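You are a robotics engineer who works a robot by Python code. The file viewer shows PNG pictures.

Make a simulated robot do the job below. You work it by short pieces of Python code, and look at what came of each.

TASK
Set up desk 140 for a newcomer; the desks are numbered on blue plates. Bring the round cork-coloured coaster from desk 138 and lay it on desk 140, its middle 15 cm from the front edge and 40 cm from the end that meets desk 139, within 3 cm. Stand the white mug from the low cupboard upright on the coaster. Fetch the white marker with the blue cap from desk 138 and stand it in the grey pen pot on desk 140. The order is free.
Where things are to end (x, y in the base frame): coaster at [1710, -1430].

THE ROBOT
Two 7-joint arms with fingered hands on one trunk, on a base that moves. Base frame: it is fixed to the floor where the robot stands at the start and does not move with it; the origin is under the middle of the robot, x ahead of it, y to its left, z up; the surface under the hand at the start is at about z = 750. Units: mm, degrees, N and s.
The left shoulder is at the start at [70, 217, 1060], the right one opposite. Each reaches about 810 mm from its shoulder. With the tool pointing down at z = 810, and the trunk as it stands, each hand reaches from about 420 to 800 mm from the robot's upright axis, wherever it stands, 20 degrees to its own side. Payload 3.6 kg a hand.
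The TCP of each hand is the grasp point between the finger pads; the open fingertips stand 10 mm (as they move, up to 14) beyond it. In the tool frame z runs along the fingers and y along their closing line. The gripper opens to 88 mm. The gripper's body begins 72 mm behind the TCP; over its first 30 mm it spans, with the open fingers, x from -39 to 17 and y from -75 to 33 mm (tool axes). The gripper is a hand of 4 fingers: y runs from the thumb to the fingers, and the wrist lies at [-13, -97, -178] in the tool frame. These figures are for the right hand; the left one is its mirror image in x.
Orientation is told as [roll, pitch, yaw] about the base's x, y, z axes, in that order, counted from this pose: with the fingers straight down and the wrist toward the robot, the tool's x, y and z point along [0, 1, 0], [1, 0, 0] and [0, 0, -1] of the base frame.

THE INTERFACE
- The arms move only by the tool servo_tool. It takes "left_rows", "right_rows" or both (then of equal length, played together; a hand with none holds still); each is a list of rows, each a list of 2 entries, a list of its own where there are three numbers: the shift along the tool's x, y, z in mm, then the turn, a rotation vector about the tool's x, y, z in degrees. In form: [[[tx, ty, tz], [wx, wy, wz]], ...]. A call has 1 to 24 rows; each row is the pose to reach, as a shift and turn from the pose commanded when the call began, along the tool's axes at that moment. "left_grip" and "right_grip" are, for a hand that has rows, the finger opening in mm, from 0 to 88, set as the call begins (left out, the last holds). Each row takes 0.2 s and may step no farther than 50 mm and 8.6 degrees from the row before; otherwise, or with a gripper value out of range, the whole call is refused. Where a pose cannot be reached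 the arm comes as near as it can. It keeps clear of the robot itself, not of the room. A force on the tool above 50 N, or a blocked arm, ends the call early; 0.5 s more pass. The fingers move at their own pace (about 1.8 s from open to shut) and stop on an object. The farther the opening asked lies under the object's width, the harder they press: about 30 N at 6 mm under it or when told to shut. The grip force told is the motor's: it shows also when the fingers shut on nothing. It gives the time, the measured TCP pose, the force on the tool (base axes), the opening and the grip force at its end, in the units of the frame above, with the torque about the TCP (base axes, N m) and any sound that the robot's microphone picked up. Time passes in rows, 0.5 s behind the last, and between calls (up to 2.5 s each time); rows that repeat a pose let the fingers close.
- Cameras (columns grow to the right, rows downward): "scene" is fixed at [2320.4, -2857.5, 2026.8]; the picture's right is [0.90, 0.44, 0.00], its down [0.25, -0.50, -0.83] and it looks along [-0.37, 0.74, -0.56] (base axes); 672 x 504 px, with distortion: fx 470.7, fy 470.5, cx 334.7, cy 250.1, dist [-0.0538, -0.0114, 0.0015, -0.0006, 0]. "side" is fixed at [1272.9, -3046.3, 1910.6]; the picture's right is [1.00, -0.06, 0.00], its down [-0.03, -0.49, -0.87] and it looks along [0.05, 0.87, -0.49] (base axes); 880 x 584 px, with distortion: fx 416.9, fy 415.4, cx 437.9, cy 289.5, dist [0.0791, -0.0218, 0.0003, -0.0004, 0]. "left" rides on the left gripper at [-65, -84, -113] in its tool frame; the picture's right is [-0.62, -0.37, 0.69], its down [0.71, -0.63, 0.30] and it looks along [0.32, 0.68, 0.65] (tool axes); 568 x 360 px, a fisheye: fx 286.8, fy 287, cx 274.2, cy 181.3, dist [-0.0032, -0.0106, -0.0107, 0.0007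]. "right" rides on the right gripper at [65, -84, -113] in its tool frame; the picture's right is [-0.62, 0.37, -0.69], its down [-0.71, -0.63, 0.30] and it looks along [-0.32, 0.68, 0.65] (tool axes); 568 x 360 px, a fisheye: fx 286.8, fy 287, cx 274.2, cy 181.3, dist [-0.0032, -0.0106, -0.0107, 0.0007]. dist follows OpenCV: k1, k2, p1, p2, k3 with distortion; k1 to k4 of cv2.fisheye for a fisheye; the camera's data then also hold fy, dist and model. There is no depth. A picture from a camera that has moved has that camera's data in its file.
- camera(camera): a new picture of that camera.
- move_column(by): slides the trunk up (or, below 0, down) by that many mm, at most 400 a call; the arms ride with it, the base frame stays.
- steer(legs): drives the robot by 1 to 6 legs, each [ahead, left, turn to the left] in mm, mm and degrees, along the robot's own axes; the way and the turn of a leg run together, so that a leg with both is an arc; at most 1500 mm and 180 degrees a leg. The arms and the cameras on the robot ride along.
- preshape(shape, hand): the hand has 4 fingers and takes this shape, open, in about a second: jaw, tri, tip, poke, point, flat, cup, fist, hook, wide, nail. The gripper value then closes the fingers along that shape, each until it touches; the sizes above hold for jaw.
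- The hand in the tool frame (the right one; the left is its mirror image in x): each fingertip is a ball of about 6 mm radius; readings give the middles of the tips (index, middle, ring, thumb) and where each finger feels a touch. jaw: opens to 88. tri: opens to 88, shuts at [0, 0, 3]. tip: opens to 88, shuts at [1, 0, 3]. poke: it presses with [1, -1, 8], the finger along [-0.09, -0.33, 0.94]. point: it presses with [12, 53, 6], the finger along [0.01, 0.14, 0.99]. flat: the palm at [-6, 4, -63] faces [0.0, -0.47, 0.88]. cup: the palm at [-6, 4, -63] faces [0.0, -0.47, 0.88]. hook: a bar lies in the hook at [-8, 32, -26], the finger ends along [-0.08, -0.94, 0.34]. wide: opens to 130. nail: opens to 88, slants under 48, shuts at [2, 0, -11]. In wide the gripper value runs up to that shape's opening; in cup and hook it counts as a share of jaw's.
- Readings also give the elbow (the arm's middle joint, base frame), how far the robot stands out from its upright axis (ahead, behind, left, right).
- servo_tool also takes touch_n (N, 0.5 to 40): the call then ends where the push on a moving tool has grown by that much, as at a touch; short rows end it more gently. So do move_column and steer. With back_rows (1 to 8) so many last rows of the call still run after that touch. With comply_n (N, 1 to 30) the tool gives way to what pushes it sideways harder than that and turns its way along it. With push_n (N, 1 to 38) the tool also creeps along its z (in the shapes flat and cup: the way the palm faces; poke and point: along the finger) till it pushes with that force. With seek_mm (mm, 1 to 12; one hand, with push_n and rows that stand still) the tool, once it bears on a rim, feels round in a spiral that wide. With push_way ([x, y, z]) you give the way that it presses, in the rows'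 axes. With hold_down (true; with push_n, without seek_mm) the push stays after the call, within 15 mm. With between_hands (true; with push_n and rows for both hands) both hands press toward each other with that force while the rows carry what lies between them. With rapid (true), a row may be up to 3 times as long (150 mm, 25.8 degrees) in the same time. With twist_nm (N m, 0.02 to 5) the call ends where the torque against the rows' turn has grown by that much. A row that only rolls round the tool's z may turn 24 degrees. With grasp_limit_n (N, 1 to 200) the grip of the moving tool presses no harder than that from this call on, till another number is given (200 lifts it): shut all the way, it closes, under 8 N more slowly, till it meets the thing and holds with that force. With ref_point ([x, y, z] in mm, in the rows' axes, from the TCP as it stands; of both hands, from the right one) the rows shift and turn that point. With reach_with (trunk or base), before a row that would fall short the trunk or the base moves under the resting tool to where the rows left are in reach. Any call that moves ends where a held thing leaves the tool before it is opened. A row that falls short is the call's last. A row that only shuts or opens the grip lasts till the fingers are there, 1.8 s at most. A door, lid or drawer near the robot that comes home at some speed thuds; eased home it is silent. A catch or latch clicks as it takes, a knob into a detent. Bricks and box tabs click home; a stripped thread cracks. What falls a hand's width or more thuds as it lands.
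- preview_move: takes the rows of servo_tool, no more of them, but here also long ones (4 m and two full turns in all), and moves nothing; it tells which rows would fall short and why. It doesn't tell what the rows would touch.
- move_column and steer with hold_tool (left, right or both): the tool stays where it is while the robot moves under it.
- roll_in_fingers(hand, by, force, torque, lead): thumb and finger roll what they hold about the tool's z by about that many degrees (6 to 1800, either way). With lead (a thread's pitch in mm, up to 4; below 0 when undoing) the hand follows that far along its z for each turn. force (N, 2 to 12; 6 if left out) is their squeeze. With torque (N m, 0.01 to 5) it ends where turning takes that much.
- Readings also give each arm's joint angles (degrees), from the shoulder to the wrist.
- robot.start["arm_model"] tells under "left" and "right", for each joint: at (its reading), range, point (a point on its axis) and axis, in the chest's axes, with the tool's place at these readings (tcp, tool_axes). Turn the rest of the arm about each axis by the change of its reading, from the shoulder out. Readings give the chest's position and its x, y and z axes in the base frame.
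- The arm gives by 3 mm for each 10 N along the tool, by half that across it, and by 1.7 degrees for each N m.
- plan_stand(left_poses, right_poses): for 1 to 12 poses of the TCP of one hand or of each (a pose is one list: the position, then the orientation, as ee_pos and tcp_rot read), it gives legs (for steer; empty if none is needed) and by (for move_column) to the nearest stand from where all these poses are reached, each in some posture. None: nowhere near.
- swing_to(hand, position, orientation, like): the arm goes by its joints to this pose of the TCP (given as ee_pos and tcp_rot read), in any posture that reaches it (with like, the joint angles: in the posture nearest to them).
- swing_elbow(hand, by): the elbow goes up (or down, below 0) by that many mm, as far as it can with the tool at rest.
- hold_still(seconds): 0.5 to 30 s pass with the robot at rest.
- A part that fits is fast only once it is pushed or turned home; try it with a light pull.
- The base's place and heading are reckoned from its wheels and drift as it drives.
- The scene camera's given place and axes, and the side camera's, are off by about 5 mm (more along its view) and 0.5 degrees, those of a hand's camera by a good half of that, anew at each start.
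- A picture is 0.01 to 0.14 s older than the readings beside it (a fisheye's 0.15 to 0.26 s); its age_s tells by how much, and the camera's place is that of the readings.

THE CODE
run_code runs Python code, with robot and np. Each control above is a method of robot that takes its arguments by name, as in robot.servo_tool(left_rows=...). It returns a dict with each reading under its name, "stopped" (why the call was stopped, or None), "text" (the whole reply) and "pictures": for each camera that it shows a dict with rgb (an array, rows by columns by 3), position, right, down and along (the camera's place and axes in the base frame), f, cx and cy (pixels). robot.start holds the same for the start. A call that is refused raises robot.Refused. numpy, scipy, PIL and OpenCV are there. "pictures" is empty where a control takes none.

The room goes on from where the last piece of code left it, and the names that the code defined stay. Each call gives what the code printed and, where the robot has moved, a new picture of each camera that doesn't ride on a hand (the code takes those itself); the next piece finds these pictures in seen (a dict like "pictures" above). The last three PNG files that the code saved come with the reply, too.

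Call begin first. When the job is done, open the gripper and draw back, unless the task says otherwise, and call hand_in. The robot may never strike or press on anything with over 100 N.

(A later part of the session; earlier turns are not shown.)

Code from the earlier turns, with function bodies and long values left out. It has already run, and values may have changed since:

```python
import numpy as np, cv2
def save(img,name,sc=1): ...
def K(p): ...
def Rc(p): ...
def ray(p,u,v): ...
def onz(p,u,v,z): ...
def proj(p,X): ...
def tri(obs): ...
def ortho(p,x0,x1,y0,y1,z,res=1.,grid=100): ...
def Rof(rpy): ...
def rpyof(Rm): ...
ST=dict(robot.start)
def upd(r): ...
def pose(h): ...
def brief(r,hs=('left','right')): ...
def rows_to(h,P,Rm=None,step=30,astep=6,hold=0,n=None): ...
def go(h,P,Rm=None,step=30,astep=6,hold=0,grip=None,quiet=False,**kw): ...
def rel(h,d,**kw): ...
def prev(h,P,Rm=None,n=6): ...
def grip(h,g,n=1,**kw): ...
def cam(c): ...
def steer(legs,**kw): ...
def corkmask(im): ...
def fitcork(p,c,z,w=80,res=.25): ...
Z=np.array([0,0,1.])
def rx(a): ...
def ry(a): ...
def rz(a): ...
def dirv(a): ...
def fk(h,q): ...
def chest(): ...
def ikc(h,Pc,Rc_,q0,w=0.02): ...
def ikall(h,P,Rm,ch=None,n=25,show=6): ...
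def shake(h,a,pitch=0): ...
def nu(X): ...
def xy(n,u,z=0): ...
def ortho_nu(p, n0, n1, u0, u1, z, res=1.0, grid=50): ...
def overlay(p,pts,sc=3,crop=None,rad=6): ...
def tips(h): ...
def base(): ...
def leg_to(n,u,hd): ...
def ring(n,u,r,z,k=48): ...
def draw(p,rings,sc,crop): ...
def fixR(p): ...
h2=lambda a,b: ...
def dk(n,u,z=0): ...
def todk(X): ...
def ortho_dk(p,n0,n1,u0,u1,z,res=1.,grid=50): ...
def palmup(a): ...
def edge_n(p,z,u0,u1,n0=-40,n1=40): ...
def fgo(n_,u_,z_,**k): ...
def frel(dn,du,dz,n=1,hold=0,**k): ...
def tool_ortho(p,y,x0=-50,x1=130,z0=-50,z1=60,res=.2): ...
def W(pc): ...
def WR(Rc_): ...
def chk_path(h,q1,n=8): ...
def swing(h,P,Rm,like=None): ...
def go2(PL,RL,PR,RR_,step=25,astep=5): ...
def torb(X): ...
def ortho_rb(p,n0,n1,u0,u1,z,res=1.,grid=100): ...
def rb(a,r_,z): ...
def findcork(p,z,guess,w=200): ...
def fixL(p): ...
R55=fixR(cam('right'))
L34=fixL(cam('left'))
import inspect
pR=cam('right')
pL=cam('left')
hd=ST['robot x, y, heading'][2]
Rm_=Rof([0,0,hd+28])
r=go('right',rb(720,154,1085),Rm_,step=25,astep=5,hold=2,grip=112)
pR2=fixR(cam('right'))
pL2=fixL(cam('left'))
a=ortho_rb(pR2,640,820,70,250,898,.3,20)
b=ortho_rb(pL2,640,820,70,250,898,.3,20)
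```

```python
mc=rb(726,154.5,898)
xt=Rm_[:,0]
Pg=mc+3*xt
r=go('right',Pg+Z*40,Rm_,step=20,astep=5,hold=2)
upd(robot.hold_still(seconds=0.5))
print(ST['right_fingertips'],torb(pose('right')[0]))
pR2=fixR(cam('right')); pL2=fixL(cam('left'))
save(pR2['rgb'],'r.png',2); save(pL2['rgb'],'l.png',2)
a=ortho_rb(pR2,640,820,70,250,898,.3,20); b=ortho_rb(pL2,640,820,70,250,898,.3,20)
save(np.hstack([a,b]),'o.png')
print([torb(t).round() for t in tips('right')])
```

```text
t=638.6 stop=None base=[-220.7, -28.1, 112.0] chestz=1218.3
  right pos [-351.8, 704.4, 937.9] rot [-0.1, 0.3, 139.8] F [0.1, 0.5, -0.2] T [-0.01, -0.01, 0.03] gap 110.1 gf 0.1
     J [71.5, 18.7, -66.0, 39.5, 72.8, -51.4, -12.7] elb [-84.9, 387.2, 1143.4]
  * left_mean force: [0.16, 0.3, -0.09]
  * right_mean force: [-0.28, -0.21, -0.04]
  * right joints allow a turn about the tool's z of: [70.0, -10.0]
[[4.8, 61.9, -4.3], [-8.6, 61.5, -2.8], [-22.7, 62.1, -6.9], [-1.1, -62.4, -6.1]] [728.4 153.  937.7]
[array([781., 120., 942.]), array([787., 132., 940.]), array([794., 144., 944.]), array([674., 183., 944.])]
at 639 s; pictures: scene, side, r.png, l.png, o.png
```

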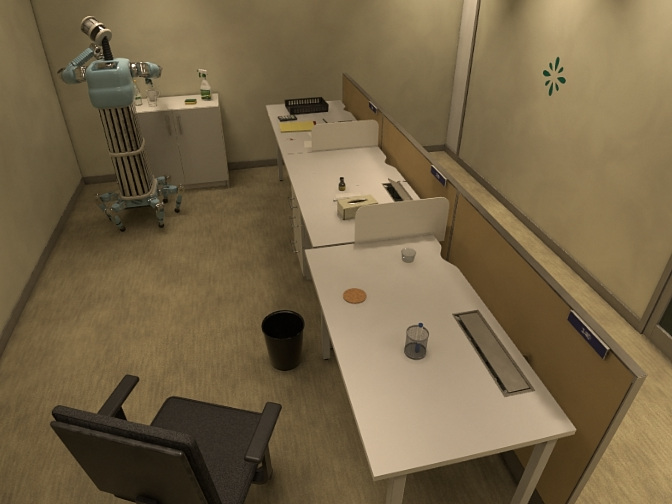

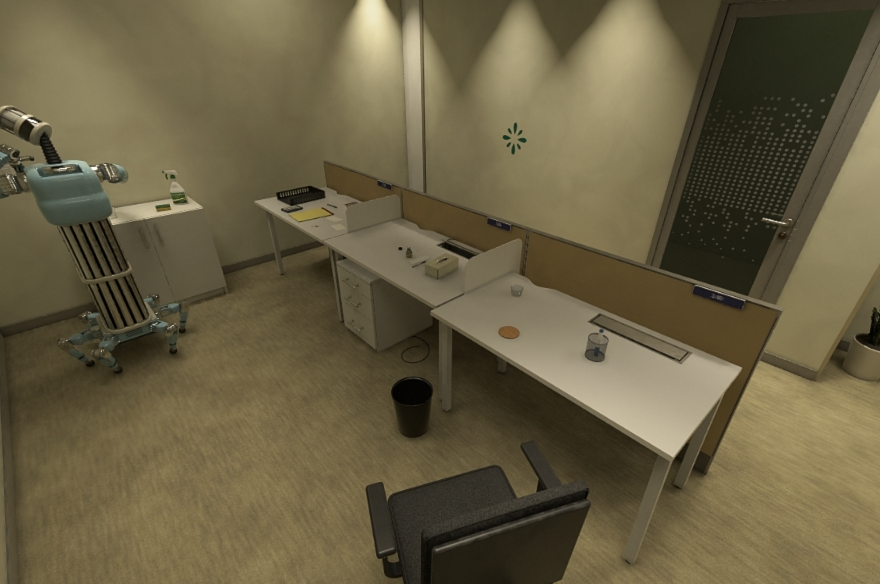

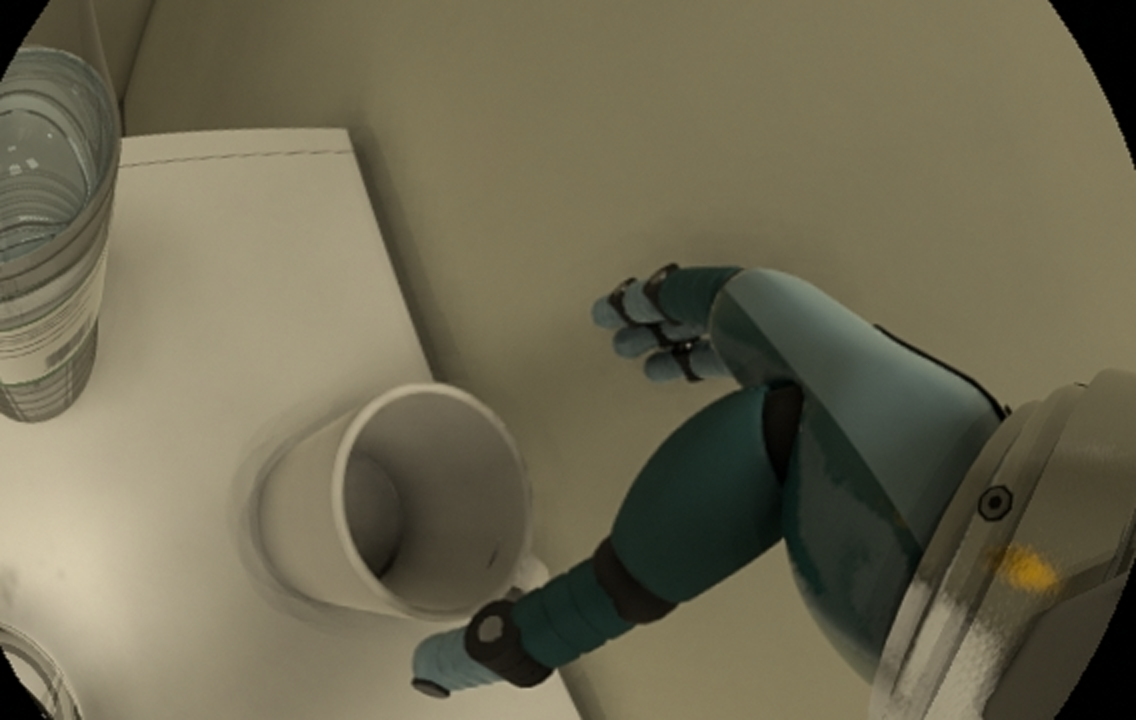

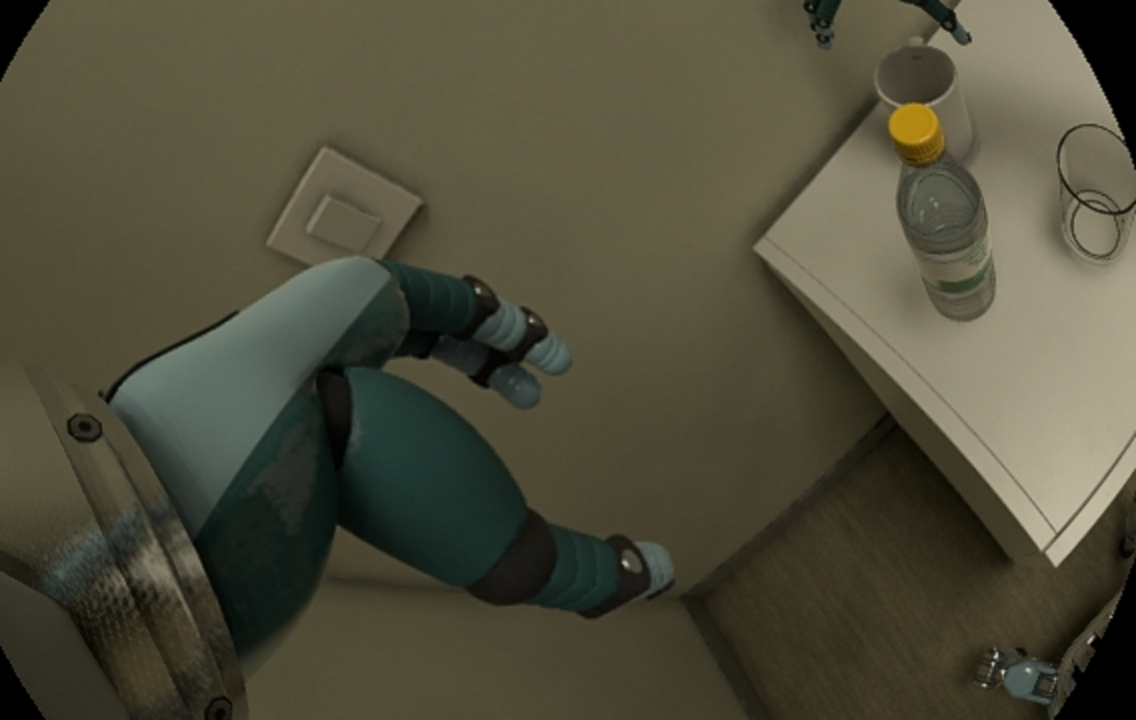

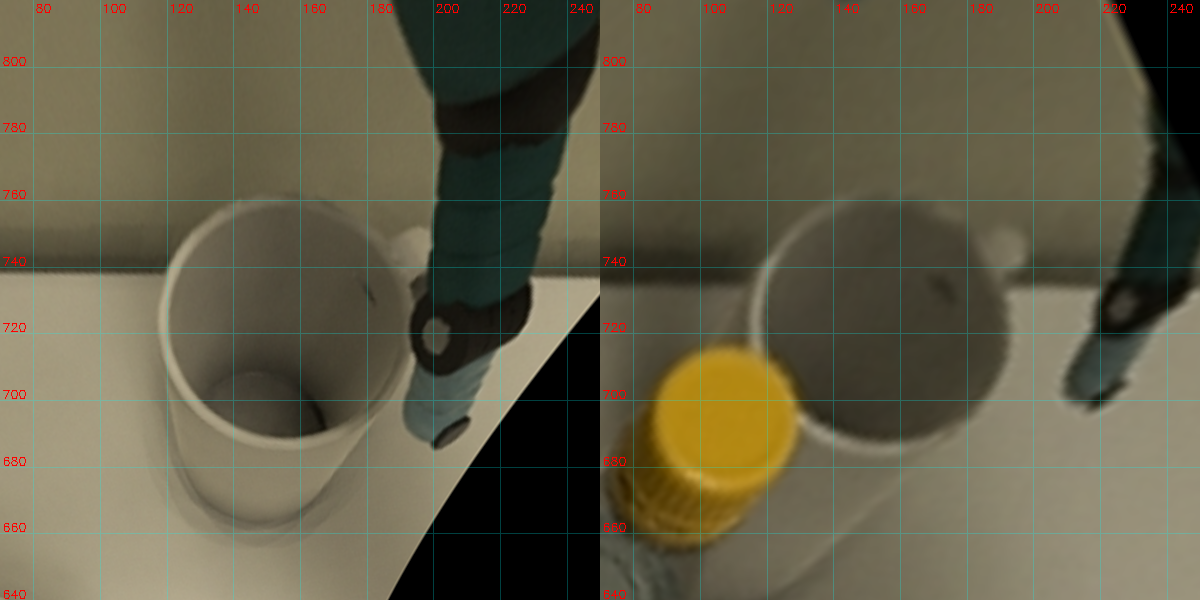

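```python
mc=rb(725,155.3,897)
Pg=mc+3*xt
p,_=pose('right');d=Pg-p;d[2]=0;print(d)
r=rel('right',d,hold=2)
r=upd(robot.move_column(by=-69,touch_n=4));brief(r,('right',))
upd(robot.hold_still(seconds=0.5))
print(ST['right_fingertips'],torb(pose('right')[0]))
pR2=fixR(cam('right')); pL2=fixL(cam('left'))
save(pR2['rgb'],'r.png',2); save(pL2['rgb'],'l.png',2)
a=ortho_rb(pR2,640,820,70,250,897,.3,20); b=ortho_rb(pL2,640,820,70,250,897,.3,20)
save(np.hstack([a,b]),'o.png')
print([torb(t).round() for t in tips('right')])
```

```text
[ 1.5 -4.6  0. ]
t=639.9 stop=None base=[-220.7, -28.1, 112.0] chestz=1213.8
  right pos [-351.8, 698.0, 937.7] rot [-0.2, 0.5, 139.7] F [0.4, 0.2, -0.5] T [0.01, -0.02, -0.02] gap 110.1 gf 0.1
     J [72.8, 21.5, -71.1, 43.8, 75.6, -50.6, -9.5] elb [-71.3, 391.3, 1143.4]
  * left_mean force: [0.4, 0.29, -0.21]
  * right_mean force: [-0.01, 0.07, 0.23]
  * right joints allow a turn about the tool's z of: [70.0, -10.0]
t=644.8 stop=None base=[-220.7, -28.1, 112.0] chestz=1147.6
  right pos [-349.7, 699.6, 870.3] rot [-0.2, 0.3, 139.7] F [0.0, -0.4, -0.5] T [-0.03, 0.03, 0.02] gap 110.1 gf 0.0
     J [72.6, 21.4, -70.7, 43.6, 75.4, -50.5, -9.7] elb [-73.4, 387.7, 1073.0]
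[[4.8, 61.9, -4.3], [-8.6, 61.5, -2.8], [-22.7, 62.1, -6.9], [-1.1, -62.4, -6.1]] [723.2 153.1 869.8]
[array([776., 120., 874.]), array([782., 132., 872.]), array([789., 144., 876.]), array([669., 183., 876.])]
at 645 s; pictures: scene, side, r.png, l.png, o.png
```

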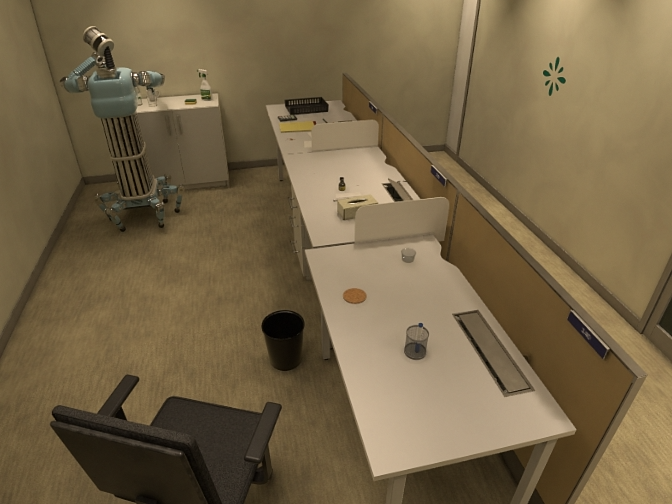

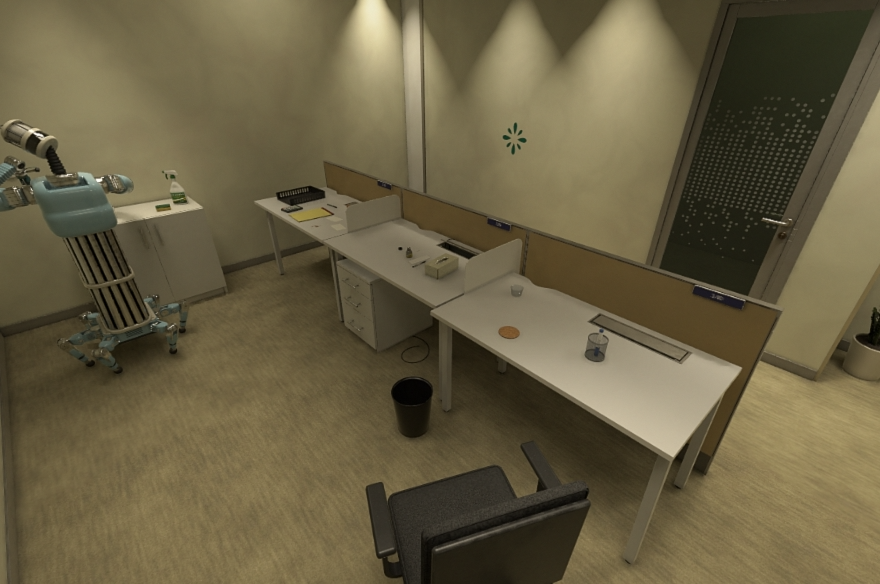

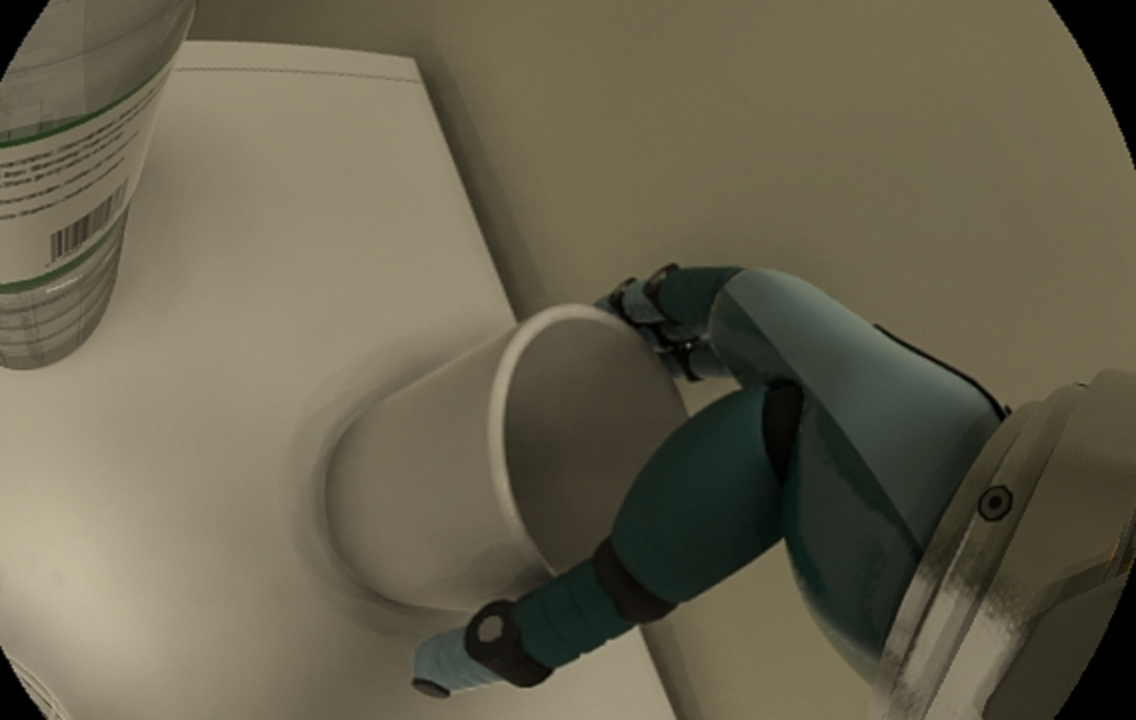

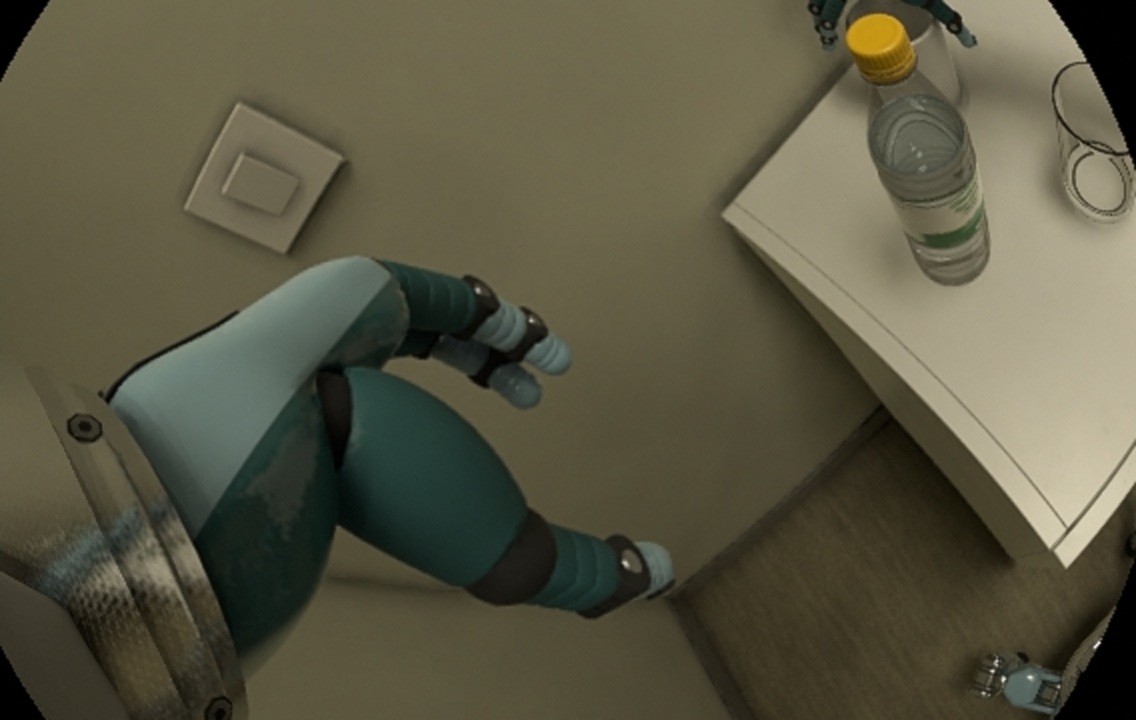

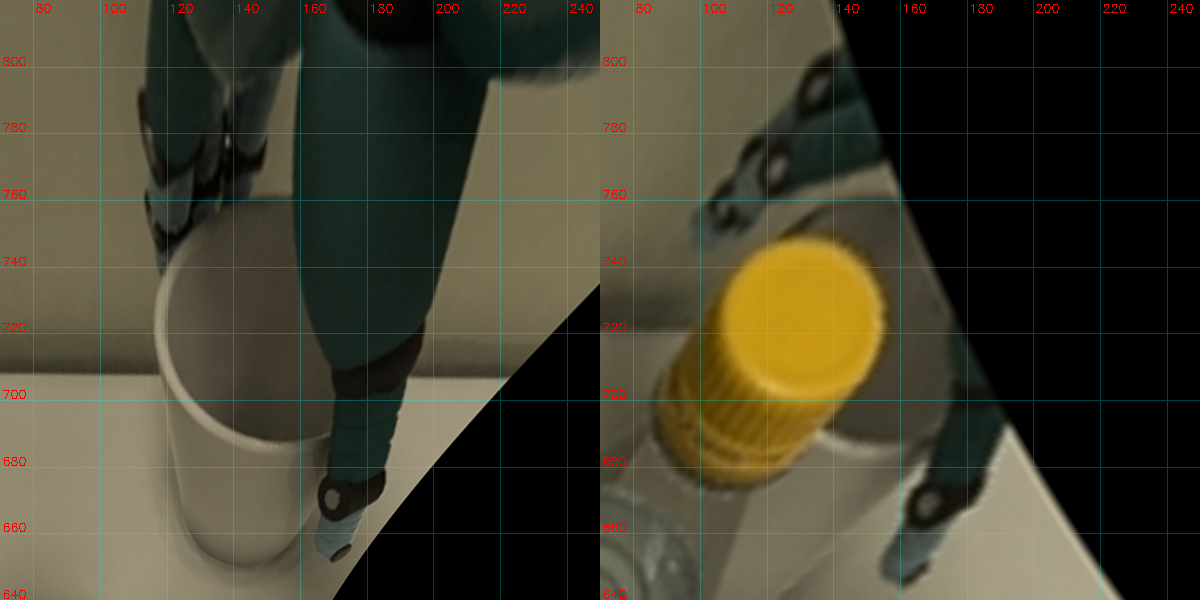

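```python
still=[[0,0,0],[0,0,0]]
r=upd(robot.servo_tool(right_rows=[still]*4,right_grip=86,grasp_limit_n=20));brief(r,('right',))
r=upd(robot.servo_tool(right_rows=[still]*8,right_grip=55,grasp_limit_n=20));brief(r,('right',))
print(r['right_fingertips'])
pR3=fixR(cam('right'));save(pR3['rgb'],'r.png',2)
```

```text
t=647.2 stop=None base=[-220.7, -28.1, 112.0] chestz=1147.6
  right pos [-350.5, 699.6, 871.0] rot [-0.2, 0.3, 139.7] F [0.1, 0.2, 2.9] T [-0.05, -0.03, 0.04] gap 88.8 gf 12.6
     J [72.7, 21.4, -70.7, 43.6, 75.4, -50.6, -9.8] elb [-74.3, 390.4, 1077.9]
  * left_mean force: [0.06, -0.15, -0.21]
  * right_mean force: [0.28, -0.31, 1.77]
  * right_touch: [[5.9, 40.2, -24.0], None, None, [-0.5, -37.0, -23.8]]
  * right joints allow a turn about the tool's z of: [70.0, -10.0]
t=649.0 stop=None base=[-220.7, -28.1, 112.0] chestz=1147.6
  right pos [-350.8, 698.1, 872.4] rot [-0.2, 0.1, 139.8] F [-1.3, -1.8, 4.7] T [0.02, -0.06, 0.01] gap 82.5 gf 19.7
     J [72.7, 21.4, -70.6, 43.5, 75.5, -50.5, -9.9] elb [-74.3, 390.4, 1077.9]
  * left_mean force: [0.03, 0.16, 0.04]
  * right_mean force: [-0.01, -1.04, 4.21]
  * right_touch: [[5.6, 40.4, -24.4], [-9.1, 42.8, 3.2], None, [0.5, -36.8, -23.0]]
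  * right joints allow a turn about the tool's z of: [70.0, -10.0]
[[5.0, 48.8, 1.8], [-8.6, 45.6, 4.4], [-23.6, 45.7, 1.4], [0.2, -47.1, 1.8]]
at 649 s; pictures: scene, side, r.png
```

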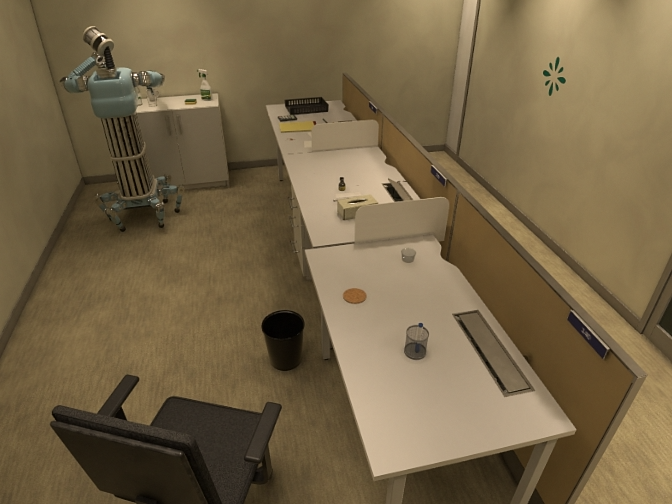

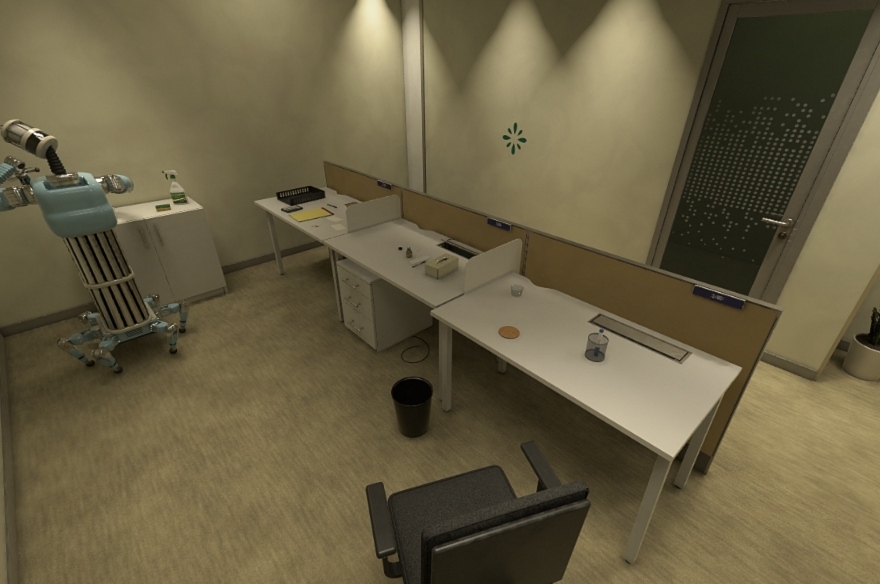

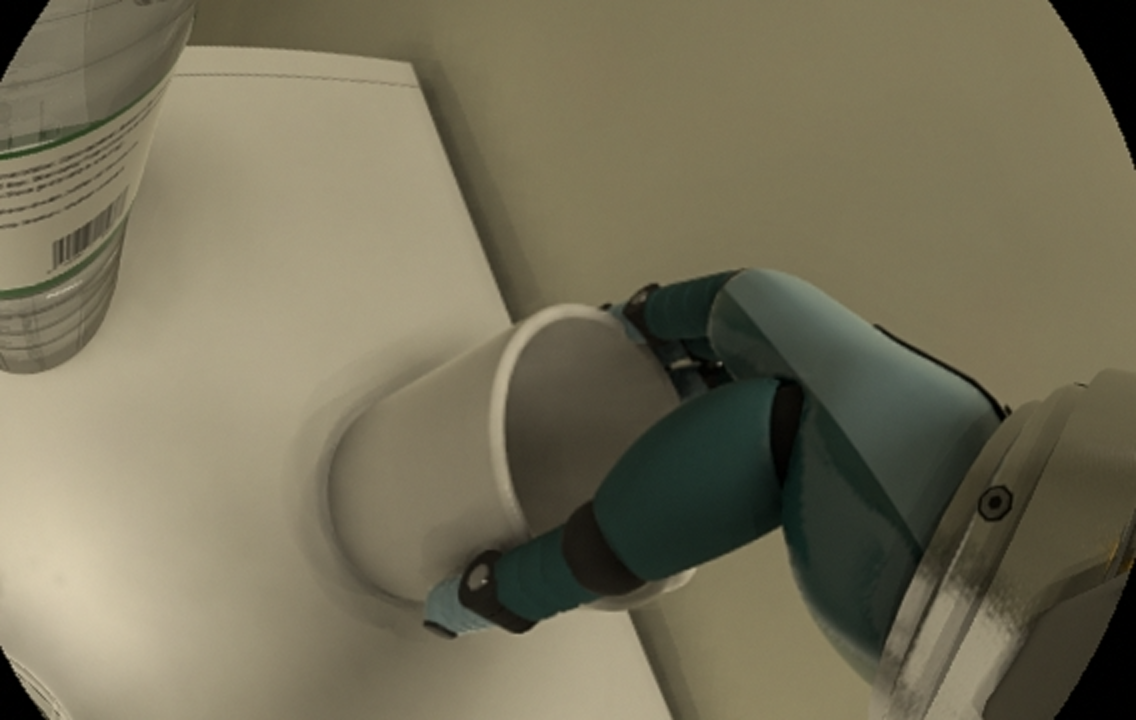

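```python
def st(r,h='right'):
    print('t',r['time'],'stop',r['stopped'],'z',r[h+'_ee_pos'][2],'F',r.get(h+'_mean force',r[h+'_force']),'gap',r[h+'_finger_gap'],'gf',r[h+'_gripper_force'],'\n   touch',r.get(h+'_touch'),'\n   tips',r[h+'_fingertips'], r.get('sound',''))
r=upd(robot.hold_still(seconds=1.0));st(r)
r=rel('right',[0,0,8],step=3,hold=3,quiet=True);st(r)
for i in range(3):
    r=upd(robot.hold_still(seconds=3.0));st(r)
pR4=fixR(cam('right'));save(pR4['rgb'],'r.png',2)
```

```text
t 650.0 stop None z 872.5 F [-0.49, -1.61, 3.97] gap 82.5 gf 20.0 
   touch [[6.6, 39.9, -23.8], [-7.8, 42.0, 4.0], None, [0.2, -36.4, -23.0]] 
   tips [[5.5, 50.4, 1.8], [-8.6, 45.6, 4.4], [-23.6, 45.7, 1.4], [0.2, -47.1, 1.8]] 
t 651.4 stop None z 876.3 F [-0.33, -0.21, -3.19] gap 81.8 gf 20.3 
   touch [[6.3, 39.3, -22.8], [-8.2, 41.0, 3.6], None, [-0.8, -37.3, -22.6]] 
   tips [[5.0, 47.8, 2.5], [-8.5, 45.3, 5.0], [-23.6, 45.7, 1.4], [0.2, -47.1, 1.8]] 
t 654.4 stop None z 876.4 F [0.08, 0.03, -2.87] gap 77.7 gf 19.9 
   touch [[6.1, 38.9, -23.2], [-6.8, 39.5, 4.1], None, [0.0, -37.6, -22.9]] 
   tips [[5.5, 45.5, 1.8], [-8.7, 44.5, 4.3], [-23.6, 45.7, 1.4], [-0.7, -47.2, 1.7]] 
t 657.4 stop None z 876.4 F [-0.01, 0.02, -2.77] gap 77.4 gf 19.7 
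   touch [[6.0, 38.8, -22.5], [-7.9, 41.0, 3.9], None, [0.1, -36.6, -22.7]] 
   tips [[3.9, 47.7, 1.8], [-8.7, 44.5, 4.3], [-23.6, 45.7, 1.4], [0.3, -45.9, 1.1]] 
t 660.4 stop None z 876.4 F [-0.02, 0.07, -2.88] gap 78.1 gf 20.5 
   touch [[6.2, 39.1, -23.4], [-7.7, 39.5, 4.9], None, [-0.3, -36.3, -23.2]] 
   tips [[3.9, 47.7, 1.8], [-9.2, 44.2, 4.6], [-23.6, 45.7, 1.4], [0.1, -46.4, 2.3]]
at 660 s; pictures: scene, side, r.png
```

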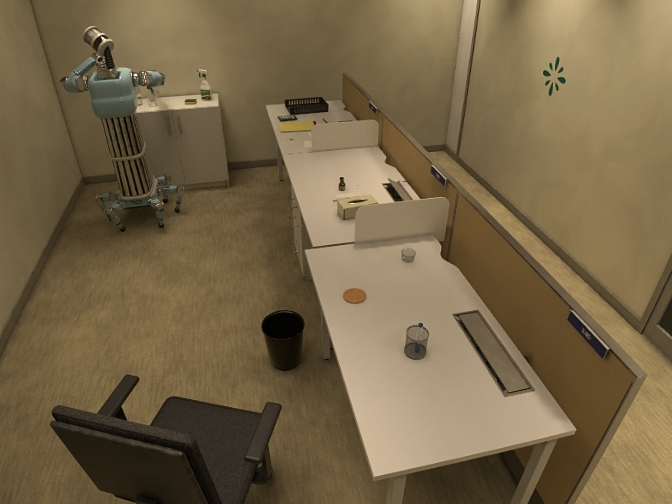

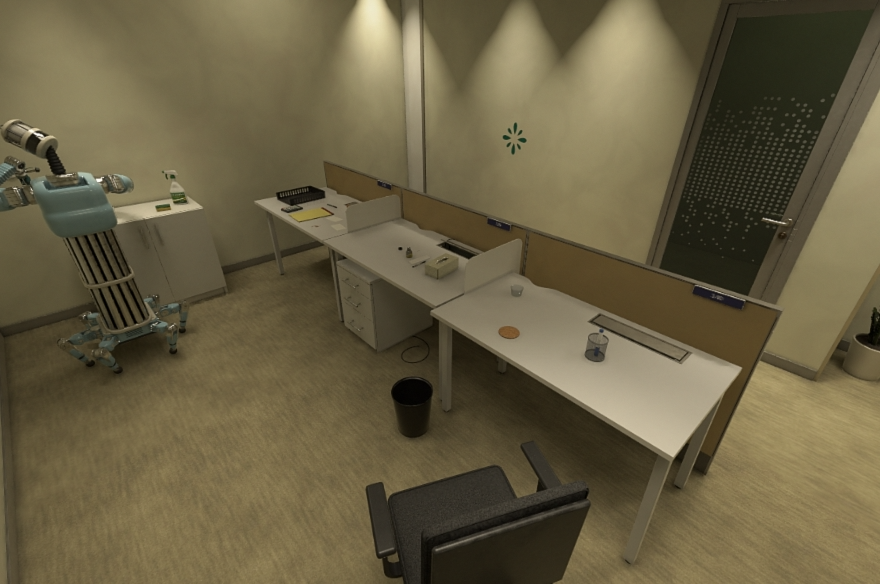

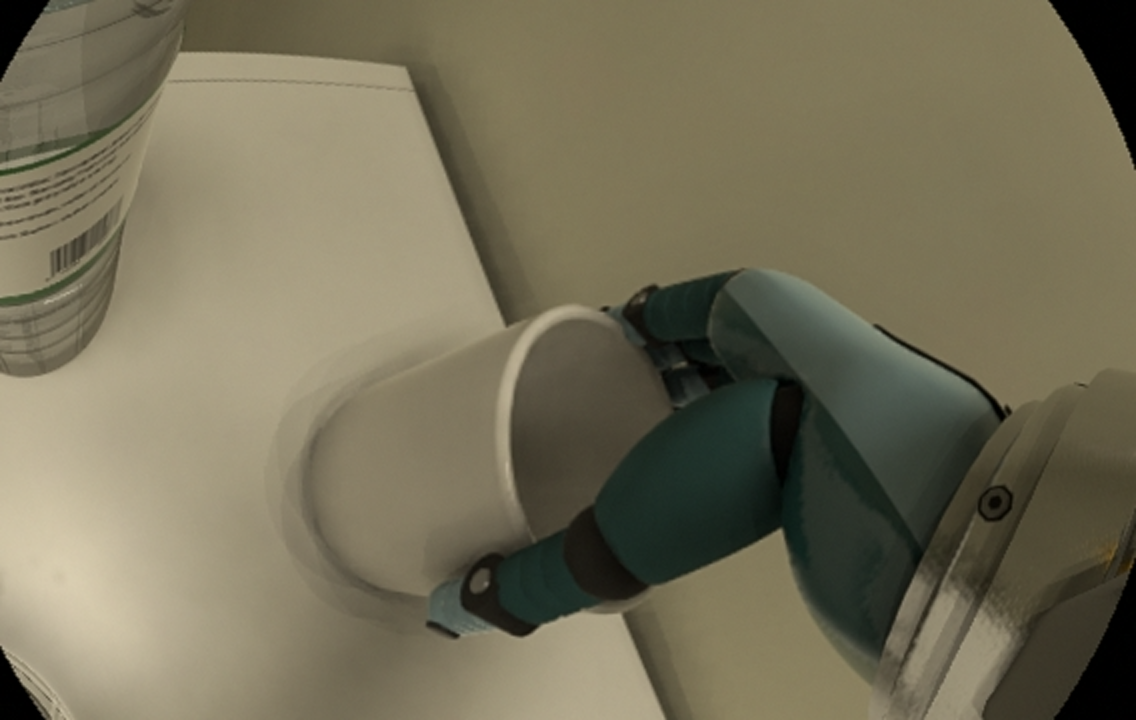

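```python
r=rel('right',[0,0,6],step=3,hold=3,quiet=True);st(r)
upd(robot.hold_still(seconds=1.0))
pA=fixR(cam('right'))
for i in range(3):
    r=upd(robot.hold_still(seconds=10.0));st(r)
pB=fixR(cam('right'))
def crop(p,x0=130,x1=380,y0=110,y1=340,s=3): return cv2.resize(p['rgb'][y0:y1,x0:x1],None,fx=s,fy=s,interpolation=cv2.INTER_CUBIC)
A_=crop(pA);B_=crop(pB)
D_=np.clip(128+4*(B_.astype(int)-A_.astype(int)),0,255).astype(np.uint8)
save(np.hstack([A_,B_]),'r.png');save(D_,'o.png')
```

```text
t 661.5 stop None z 883.1 F [-0.01, 0.11, -2.96] gap 78.1 gf 19.5 
   touch [[5.8, 39.1, -22.5], [-8.0, 40.2, 3.2], None, [0.4, -36.0, -22.9]] 
   tips [[3.9, 47.7, 1.8], [-9.2, 44.2, 4.6], [-23.6, 45.7, 1.4], [0.1, -46.4, 2.3]] 
t 672.5 stop None z 883.0 F [0.01, 0.04, -2.94] gap 77.9 gf 20.0 
   touch [[5.6, 39.0, -23.6], [-7.6, 40.1, 4.3], None, [-0.1, -37.0, -23.2]] 
   tips [[3.7, 45.8, 1.9], [-9.2, 44.2, 4.6], [-23.6, 45.7, 1.4], [0.1, -46.4, 2.3]] 
t 682.5 stop None z 883.0 F [-0.07, -0.02, -2.96] gap 77.9 gf 20.2 
   touch [[6.0, 39.1, -21.5], [-7.6, 39.0, 4.4], None, [-0.3, -37.7, -23.0]] 
   tips [[5.1, 46.4, 2.8], [-9.2, 44.2, 4.6], [-23.6, 45.7, 1.4], [0.1, -46.4, 2.3]] 
t 692.5 stop None z 883.0 F [-0.08, -0.08, -2.98] gap 77.8 gf 20.0 
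   touch [[6.2, 38.5, -22.3], [-7.5, 38.9, 3.8], None, [0.1, -37.9, -22.9]] 
   tips [[5.1, 46.4, 2.8], [-8.7, 43.5, 3.8], [-23.6, 45.7, 1.4], [0.1, -46.4, 2.3]]
at 693 s; pictures: scene, side, r.png, o.png
```

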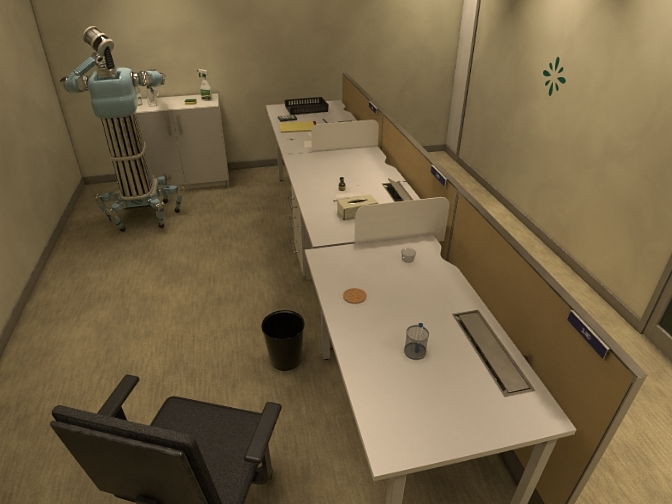

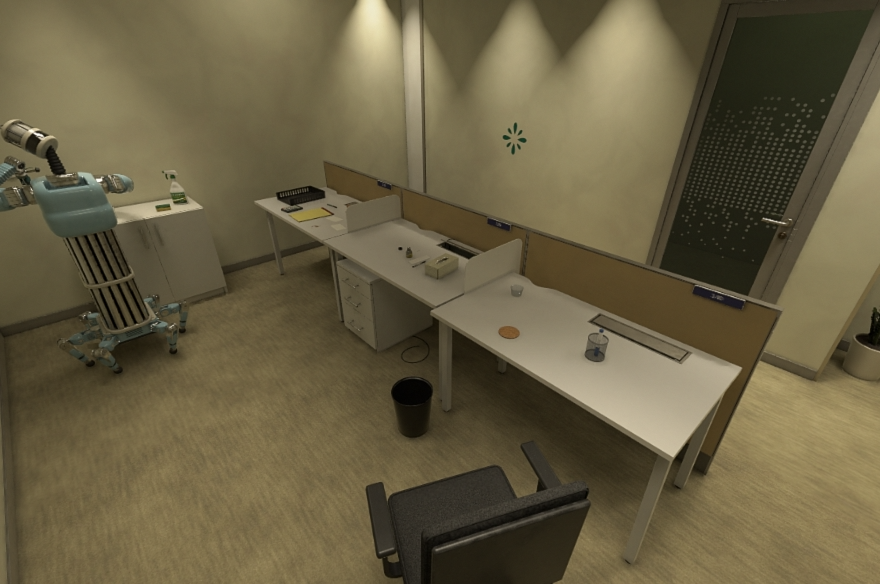

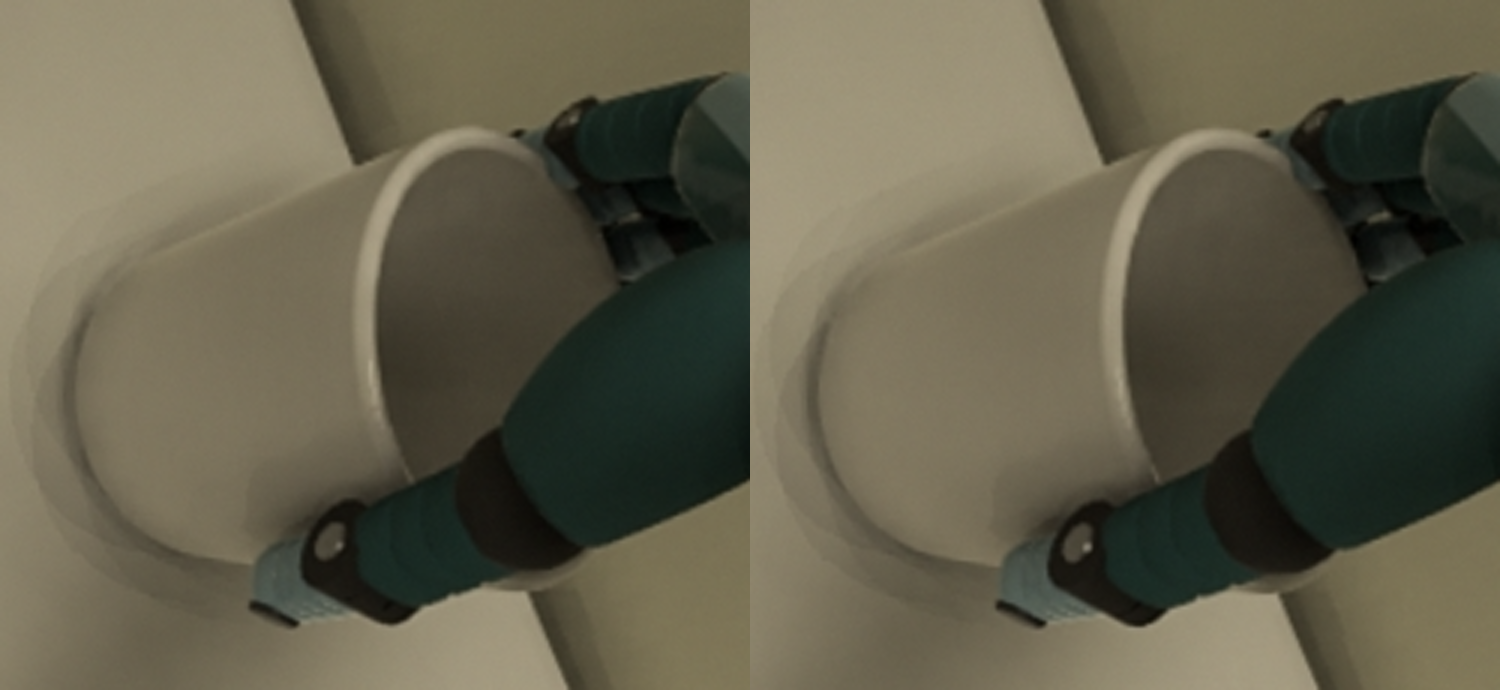

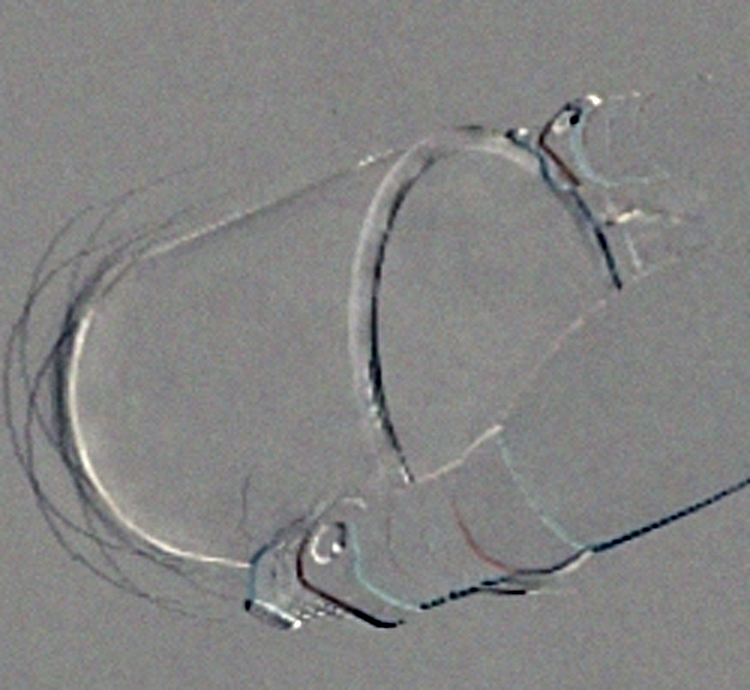

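```python
r=rel('right',[0,0,40],step=8,hold=0,quiet=True);st(r)
r=upd(robot.move_column(by=60));st(r)
p,Rr=pose('right')
P1=p.copy();P1[2]=1115
r=go('right',P1,Rr,step=14,hold=1,quiet=True);st(r)
r=go('right',rb(520,160,1115),Rof([0,0,hd+15]),step=14,astep=2,hold=2);st(r)
upd(robot.hold_still(seconds=0.5))
pC=fixR(cam('right'));pL=fixL(cam('left'))
save(pC['rgb'],'r.png',2);save(pL['rgb'],'l.png',2);print(ST['stands out'])
```

```text
t 693.9 stop None z 923.8 F [0.1, -0.2, -1.9] gap 77.3 gf 20.0 
   touch [[6.1, 39.2, -22.1], [-7.5, 39.6, 4.6], None, [0.6, -37.7, -22.8]] 
   tips [[5.1, 46.4, 2.8], [-8.7, 43.5, 3.8], [-23.6, 45.7, 1.4], [0.1, -46.4, 2.3]] 
t 695.3 stop None z 983.2 F [0.1, -0.2, -2.9] gap 77.3 gf 19.7 
   touch [[5.8, 39.0, -21.5], [-7.8, 38.3, 3.5], None, [-0.1, -38.3, -22.9]] 
   tips [[5.1, 46.4, 2.8], [-8.7, 43.5, 3.8], [-23.6, 45.7, 1.4], [0.1, -46.4, 2.3]] 
t 698.5 stop None z 1115.4 F [-0.3, 0.8, -2.5] gap 77.3 gf 20.7 
   touch [[5.8, 39.2, -21.5], [-8.2, 38.0, 3.9], None, [-0.1, -37.5, -23.5]] 
   tips [[5.1, 46.4, 2.8], [-8.7, 43.5, 3.8], [-23.6, 45.7, 1.4], [0.1, -46.4, 2.3]] 
t=702.1 stop=None base=[-220.7, -28.1, 112.0] chestz=1215.3
  right pos [-267.6, 512.3, 1114.3] rot [0.4, 0.1, 127.2] F [0.1, 0.3, -3.2] T [0.0, 0.04, 0.0] gap 77.3 gf 19.6
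     J [78.2, 58.9, -63.0, 117.4, 68.3, -79.5, 40.9] elb [100.1, 356.2, 1194.5]
  * left_mean force: [-0.06, 0.19, -0.13]
  * right_mean force: [0.3, -0.14, -2.96]
  * right_touch: [[5.2, 39.4, -21.6], [-7.9, 40.4, 3.8], None, [0.2, -38.1, -21.9]]
  * right joints allow a turn about the tool's z of: [160.0, -190.0]
t 702.1 stop None z 1114.3 F [0.3, -0.14, -2.96] gap 77.3 gf 19.6 
   touch [[5.2, 39.4, -21.6], [-7.9, 40.4, 3.8], None, [0.2, -38.1, -21.9]] 
   tips [[5.1, 46.4, 2.8], [-8.7, 43.5, 3.8], [-23.6, 45.7, 1.4], [0.0, -46.0, 2.0]] 
[580.0, 324.0, 483.0, 514.0]
at 703 s; pictures: scene, side, r.png, l.png
```

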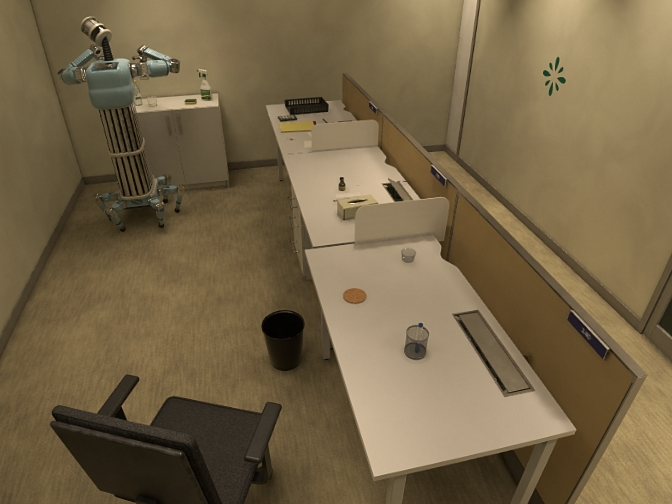

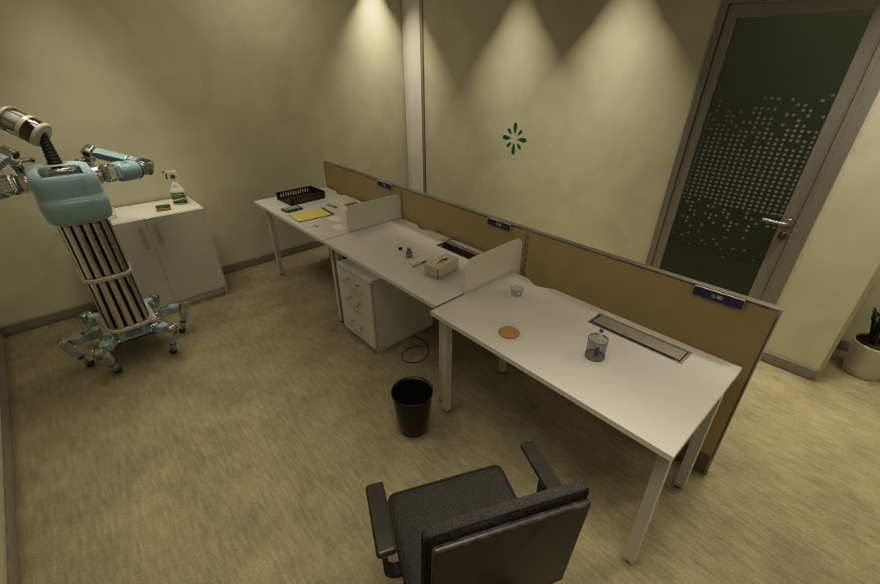

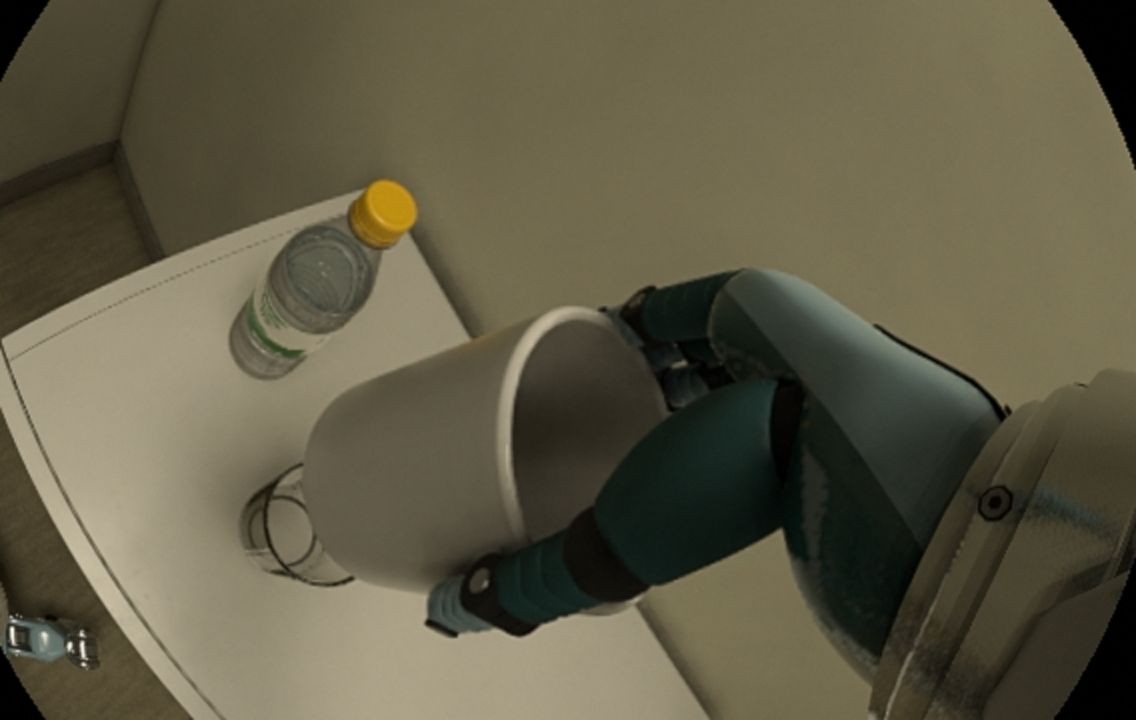

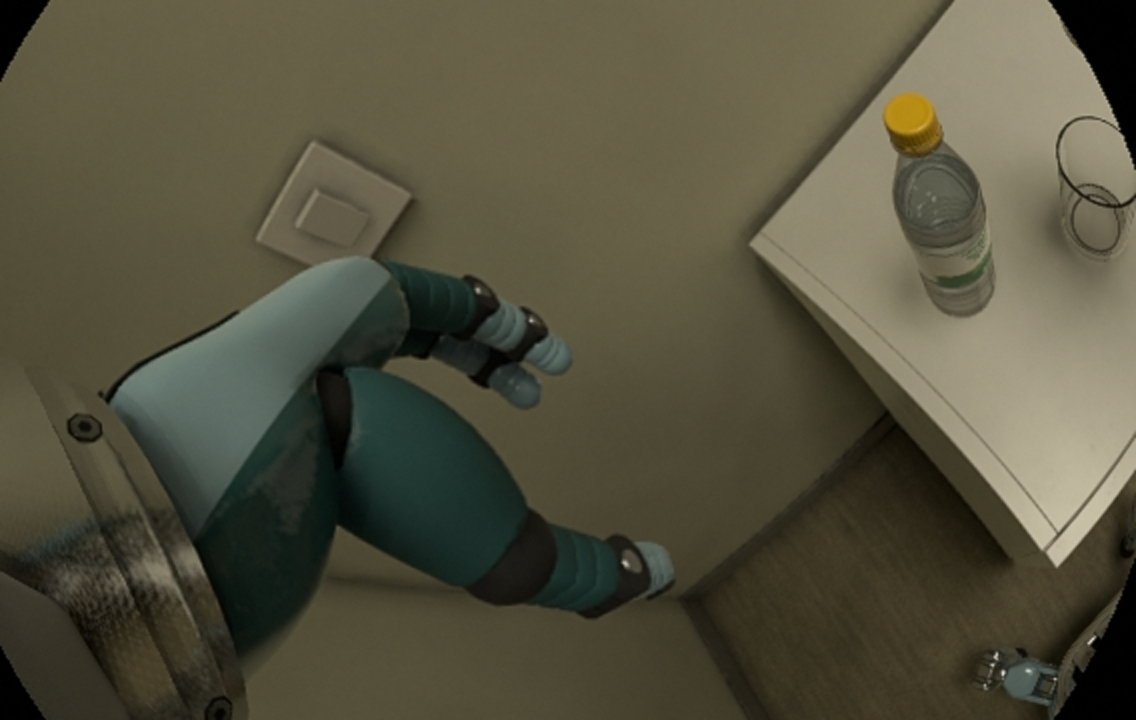

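```python
r=upd(robot.steer(legs=[[-700,-200,0],[0,0,-90]]));st(r);print(r['robot x, y, heading'],r['stands out'])
upd(robot.hold_still(seconds=0.5))
pC2=fixR(cam('right'));pL=fixL(cam('left'))
save(pC2['rgb'],'r.png',2);save(pL['rgb'],'l.png',2)
save(ortho_rb(pL,-200,1400,-900,1200,749.5,2,100),'o.png')
```

```text
t 721.9 stop None z 1114.0 F [0.8, -0.4, -2.3] gap 79.7 gf 20.3 
   touch [[5.7, 39.7, -17.7], [-8.6, 40.1, 4.7], None, [1.6, -36.3, -19.7]] 
   tips [[5.1, 46.4, 2.8], [-10.5, 43.8, 4.6], [-23.6, 45.7, 1.4], [0.2, -46.4, 2.9]] 
[231.4, -593.9, 20.9] [579.0, 337.0, 483.0, 514.0]
at 722 s; pictures: scene, side, r.png, l.png, o.png
```

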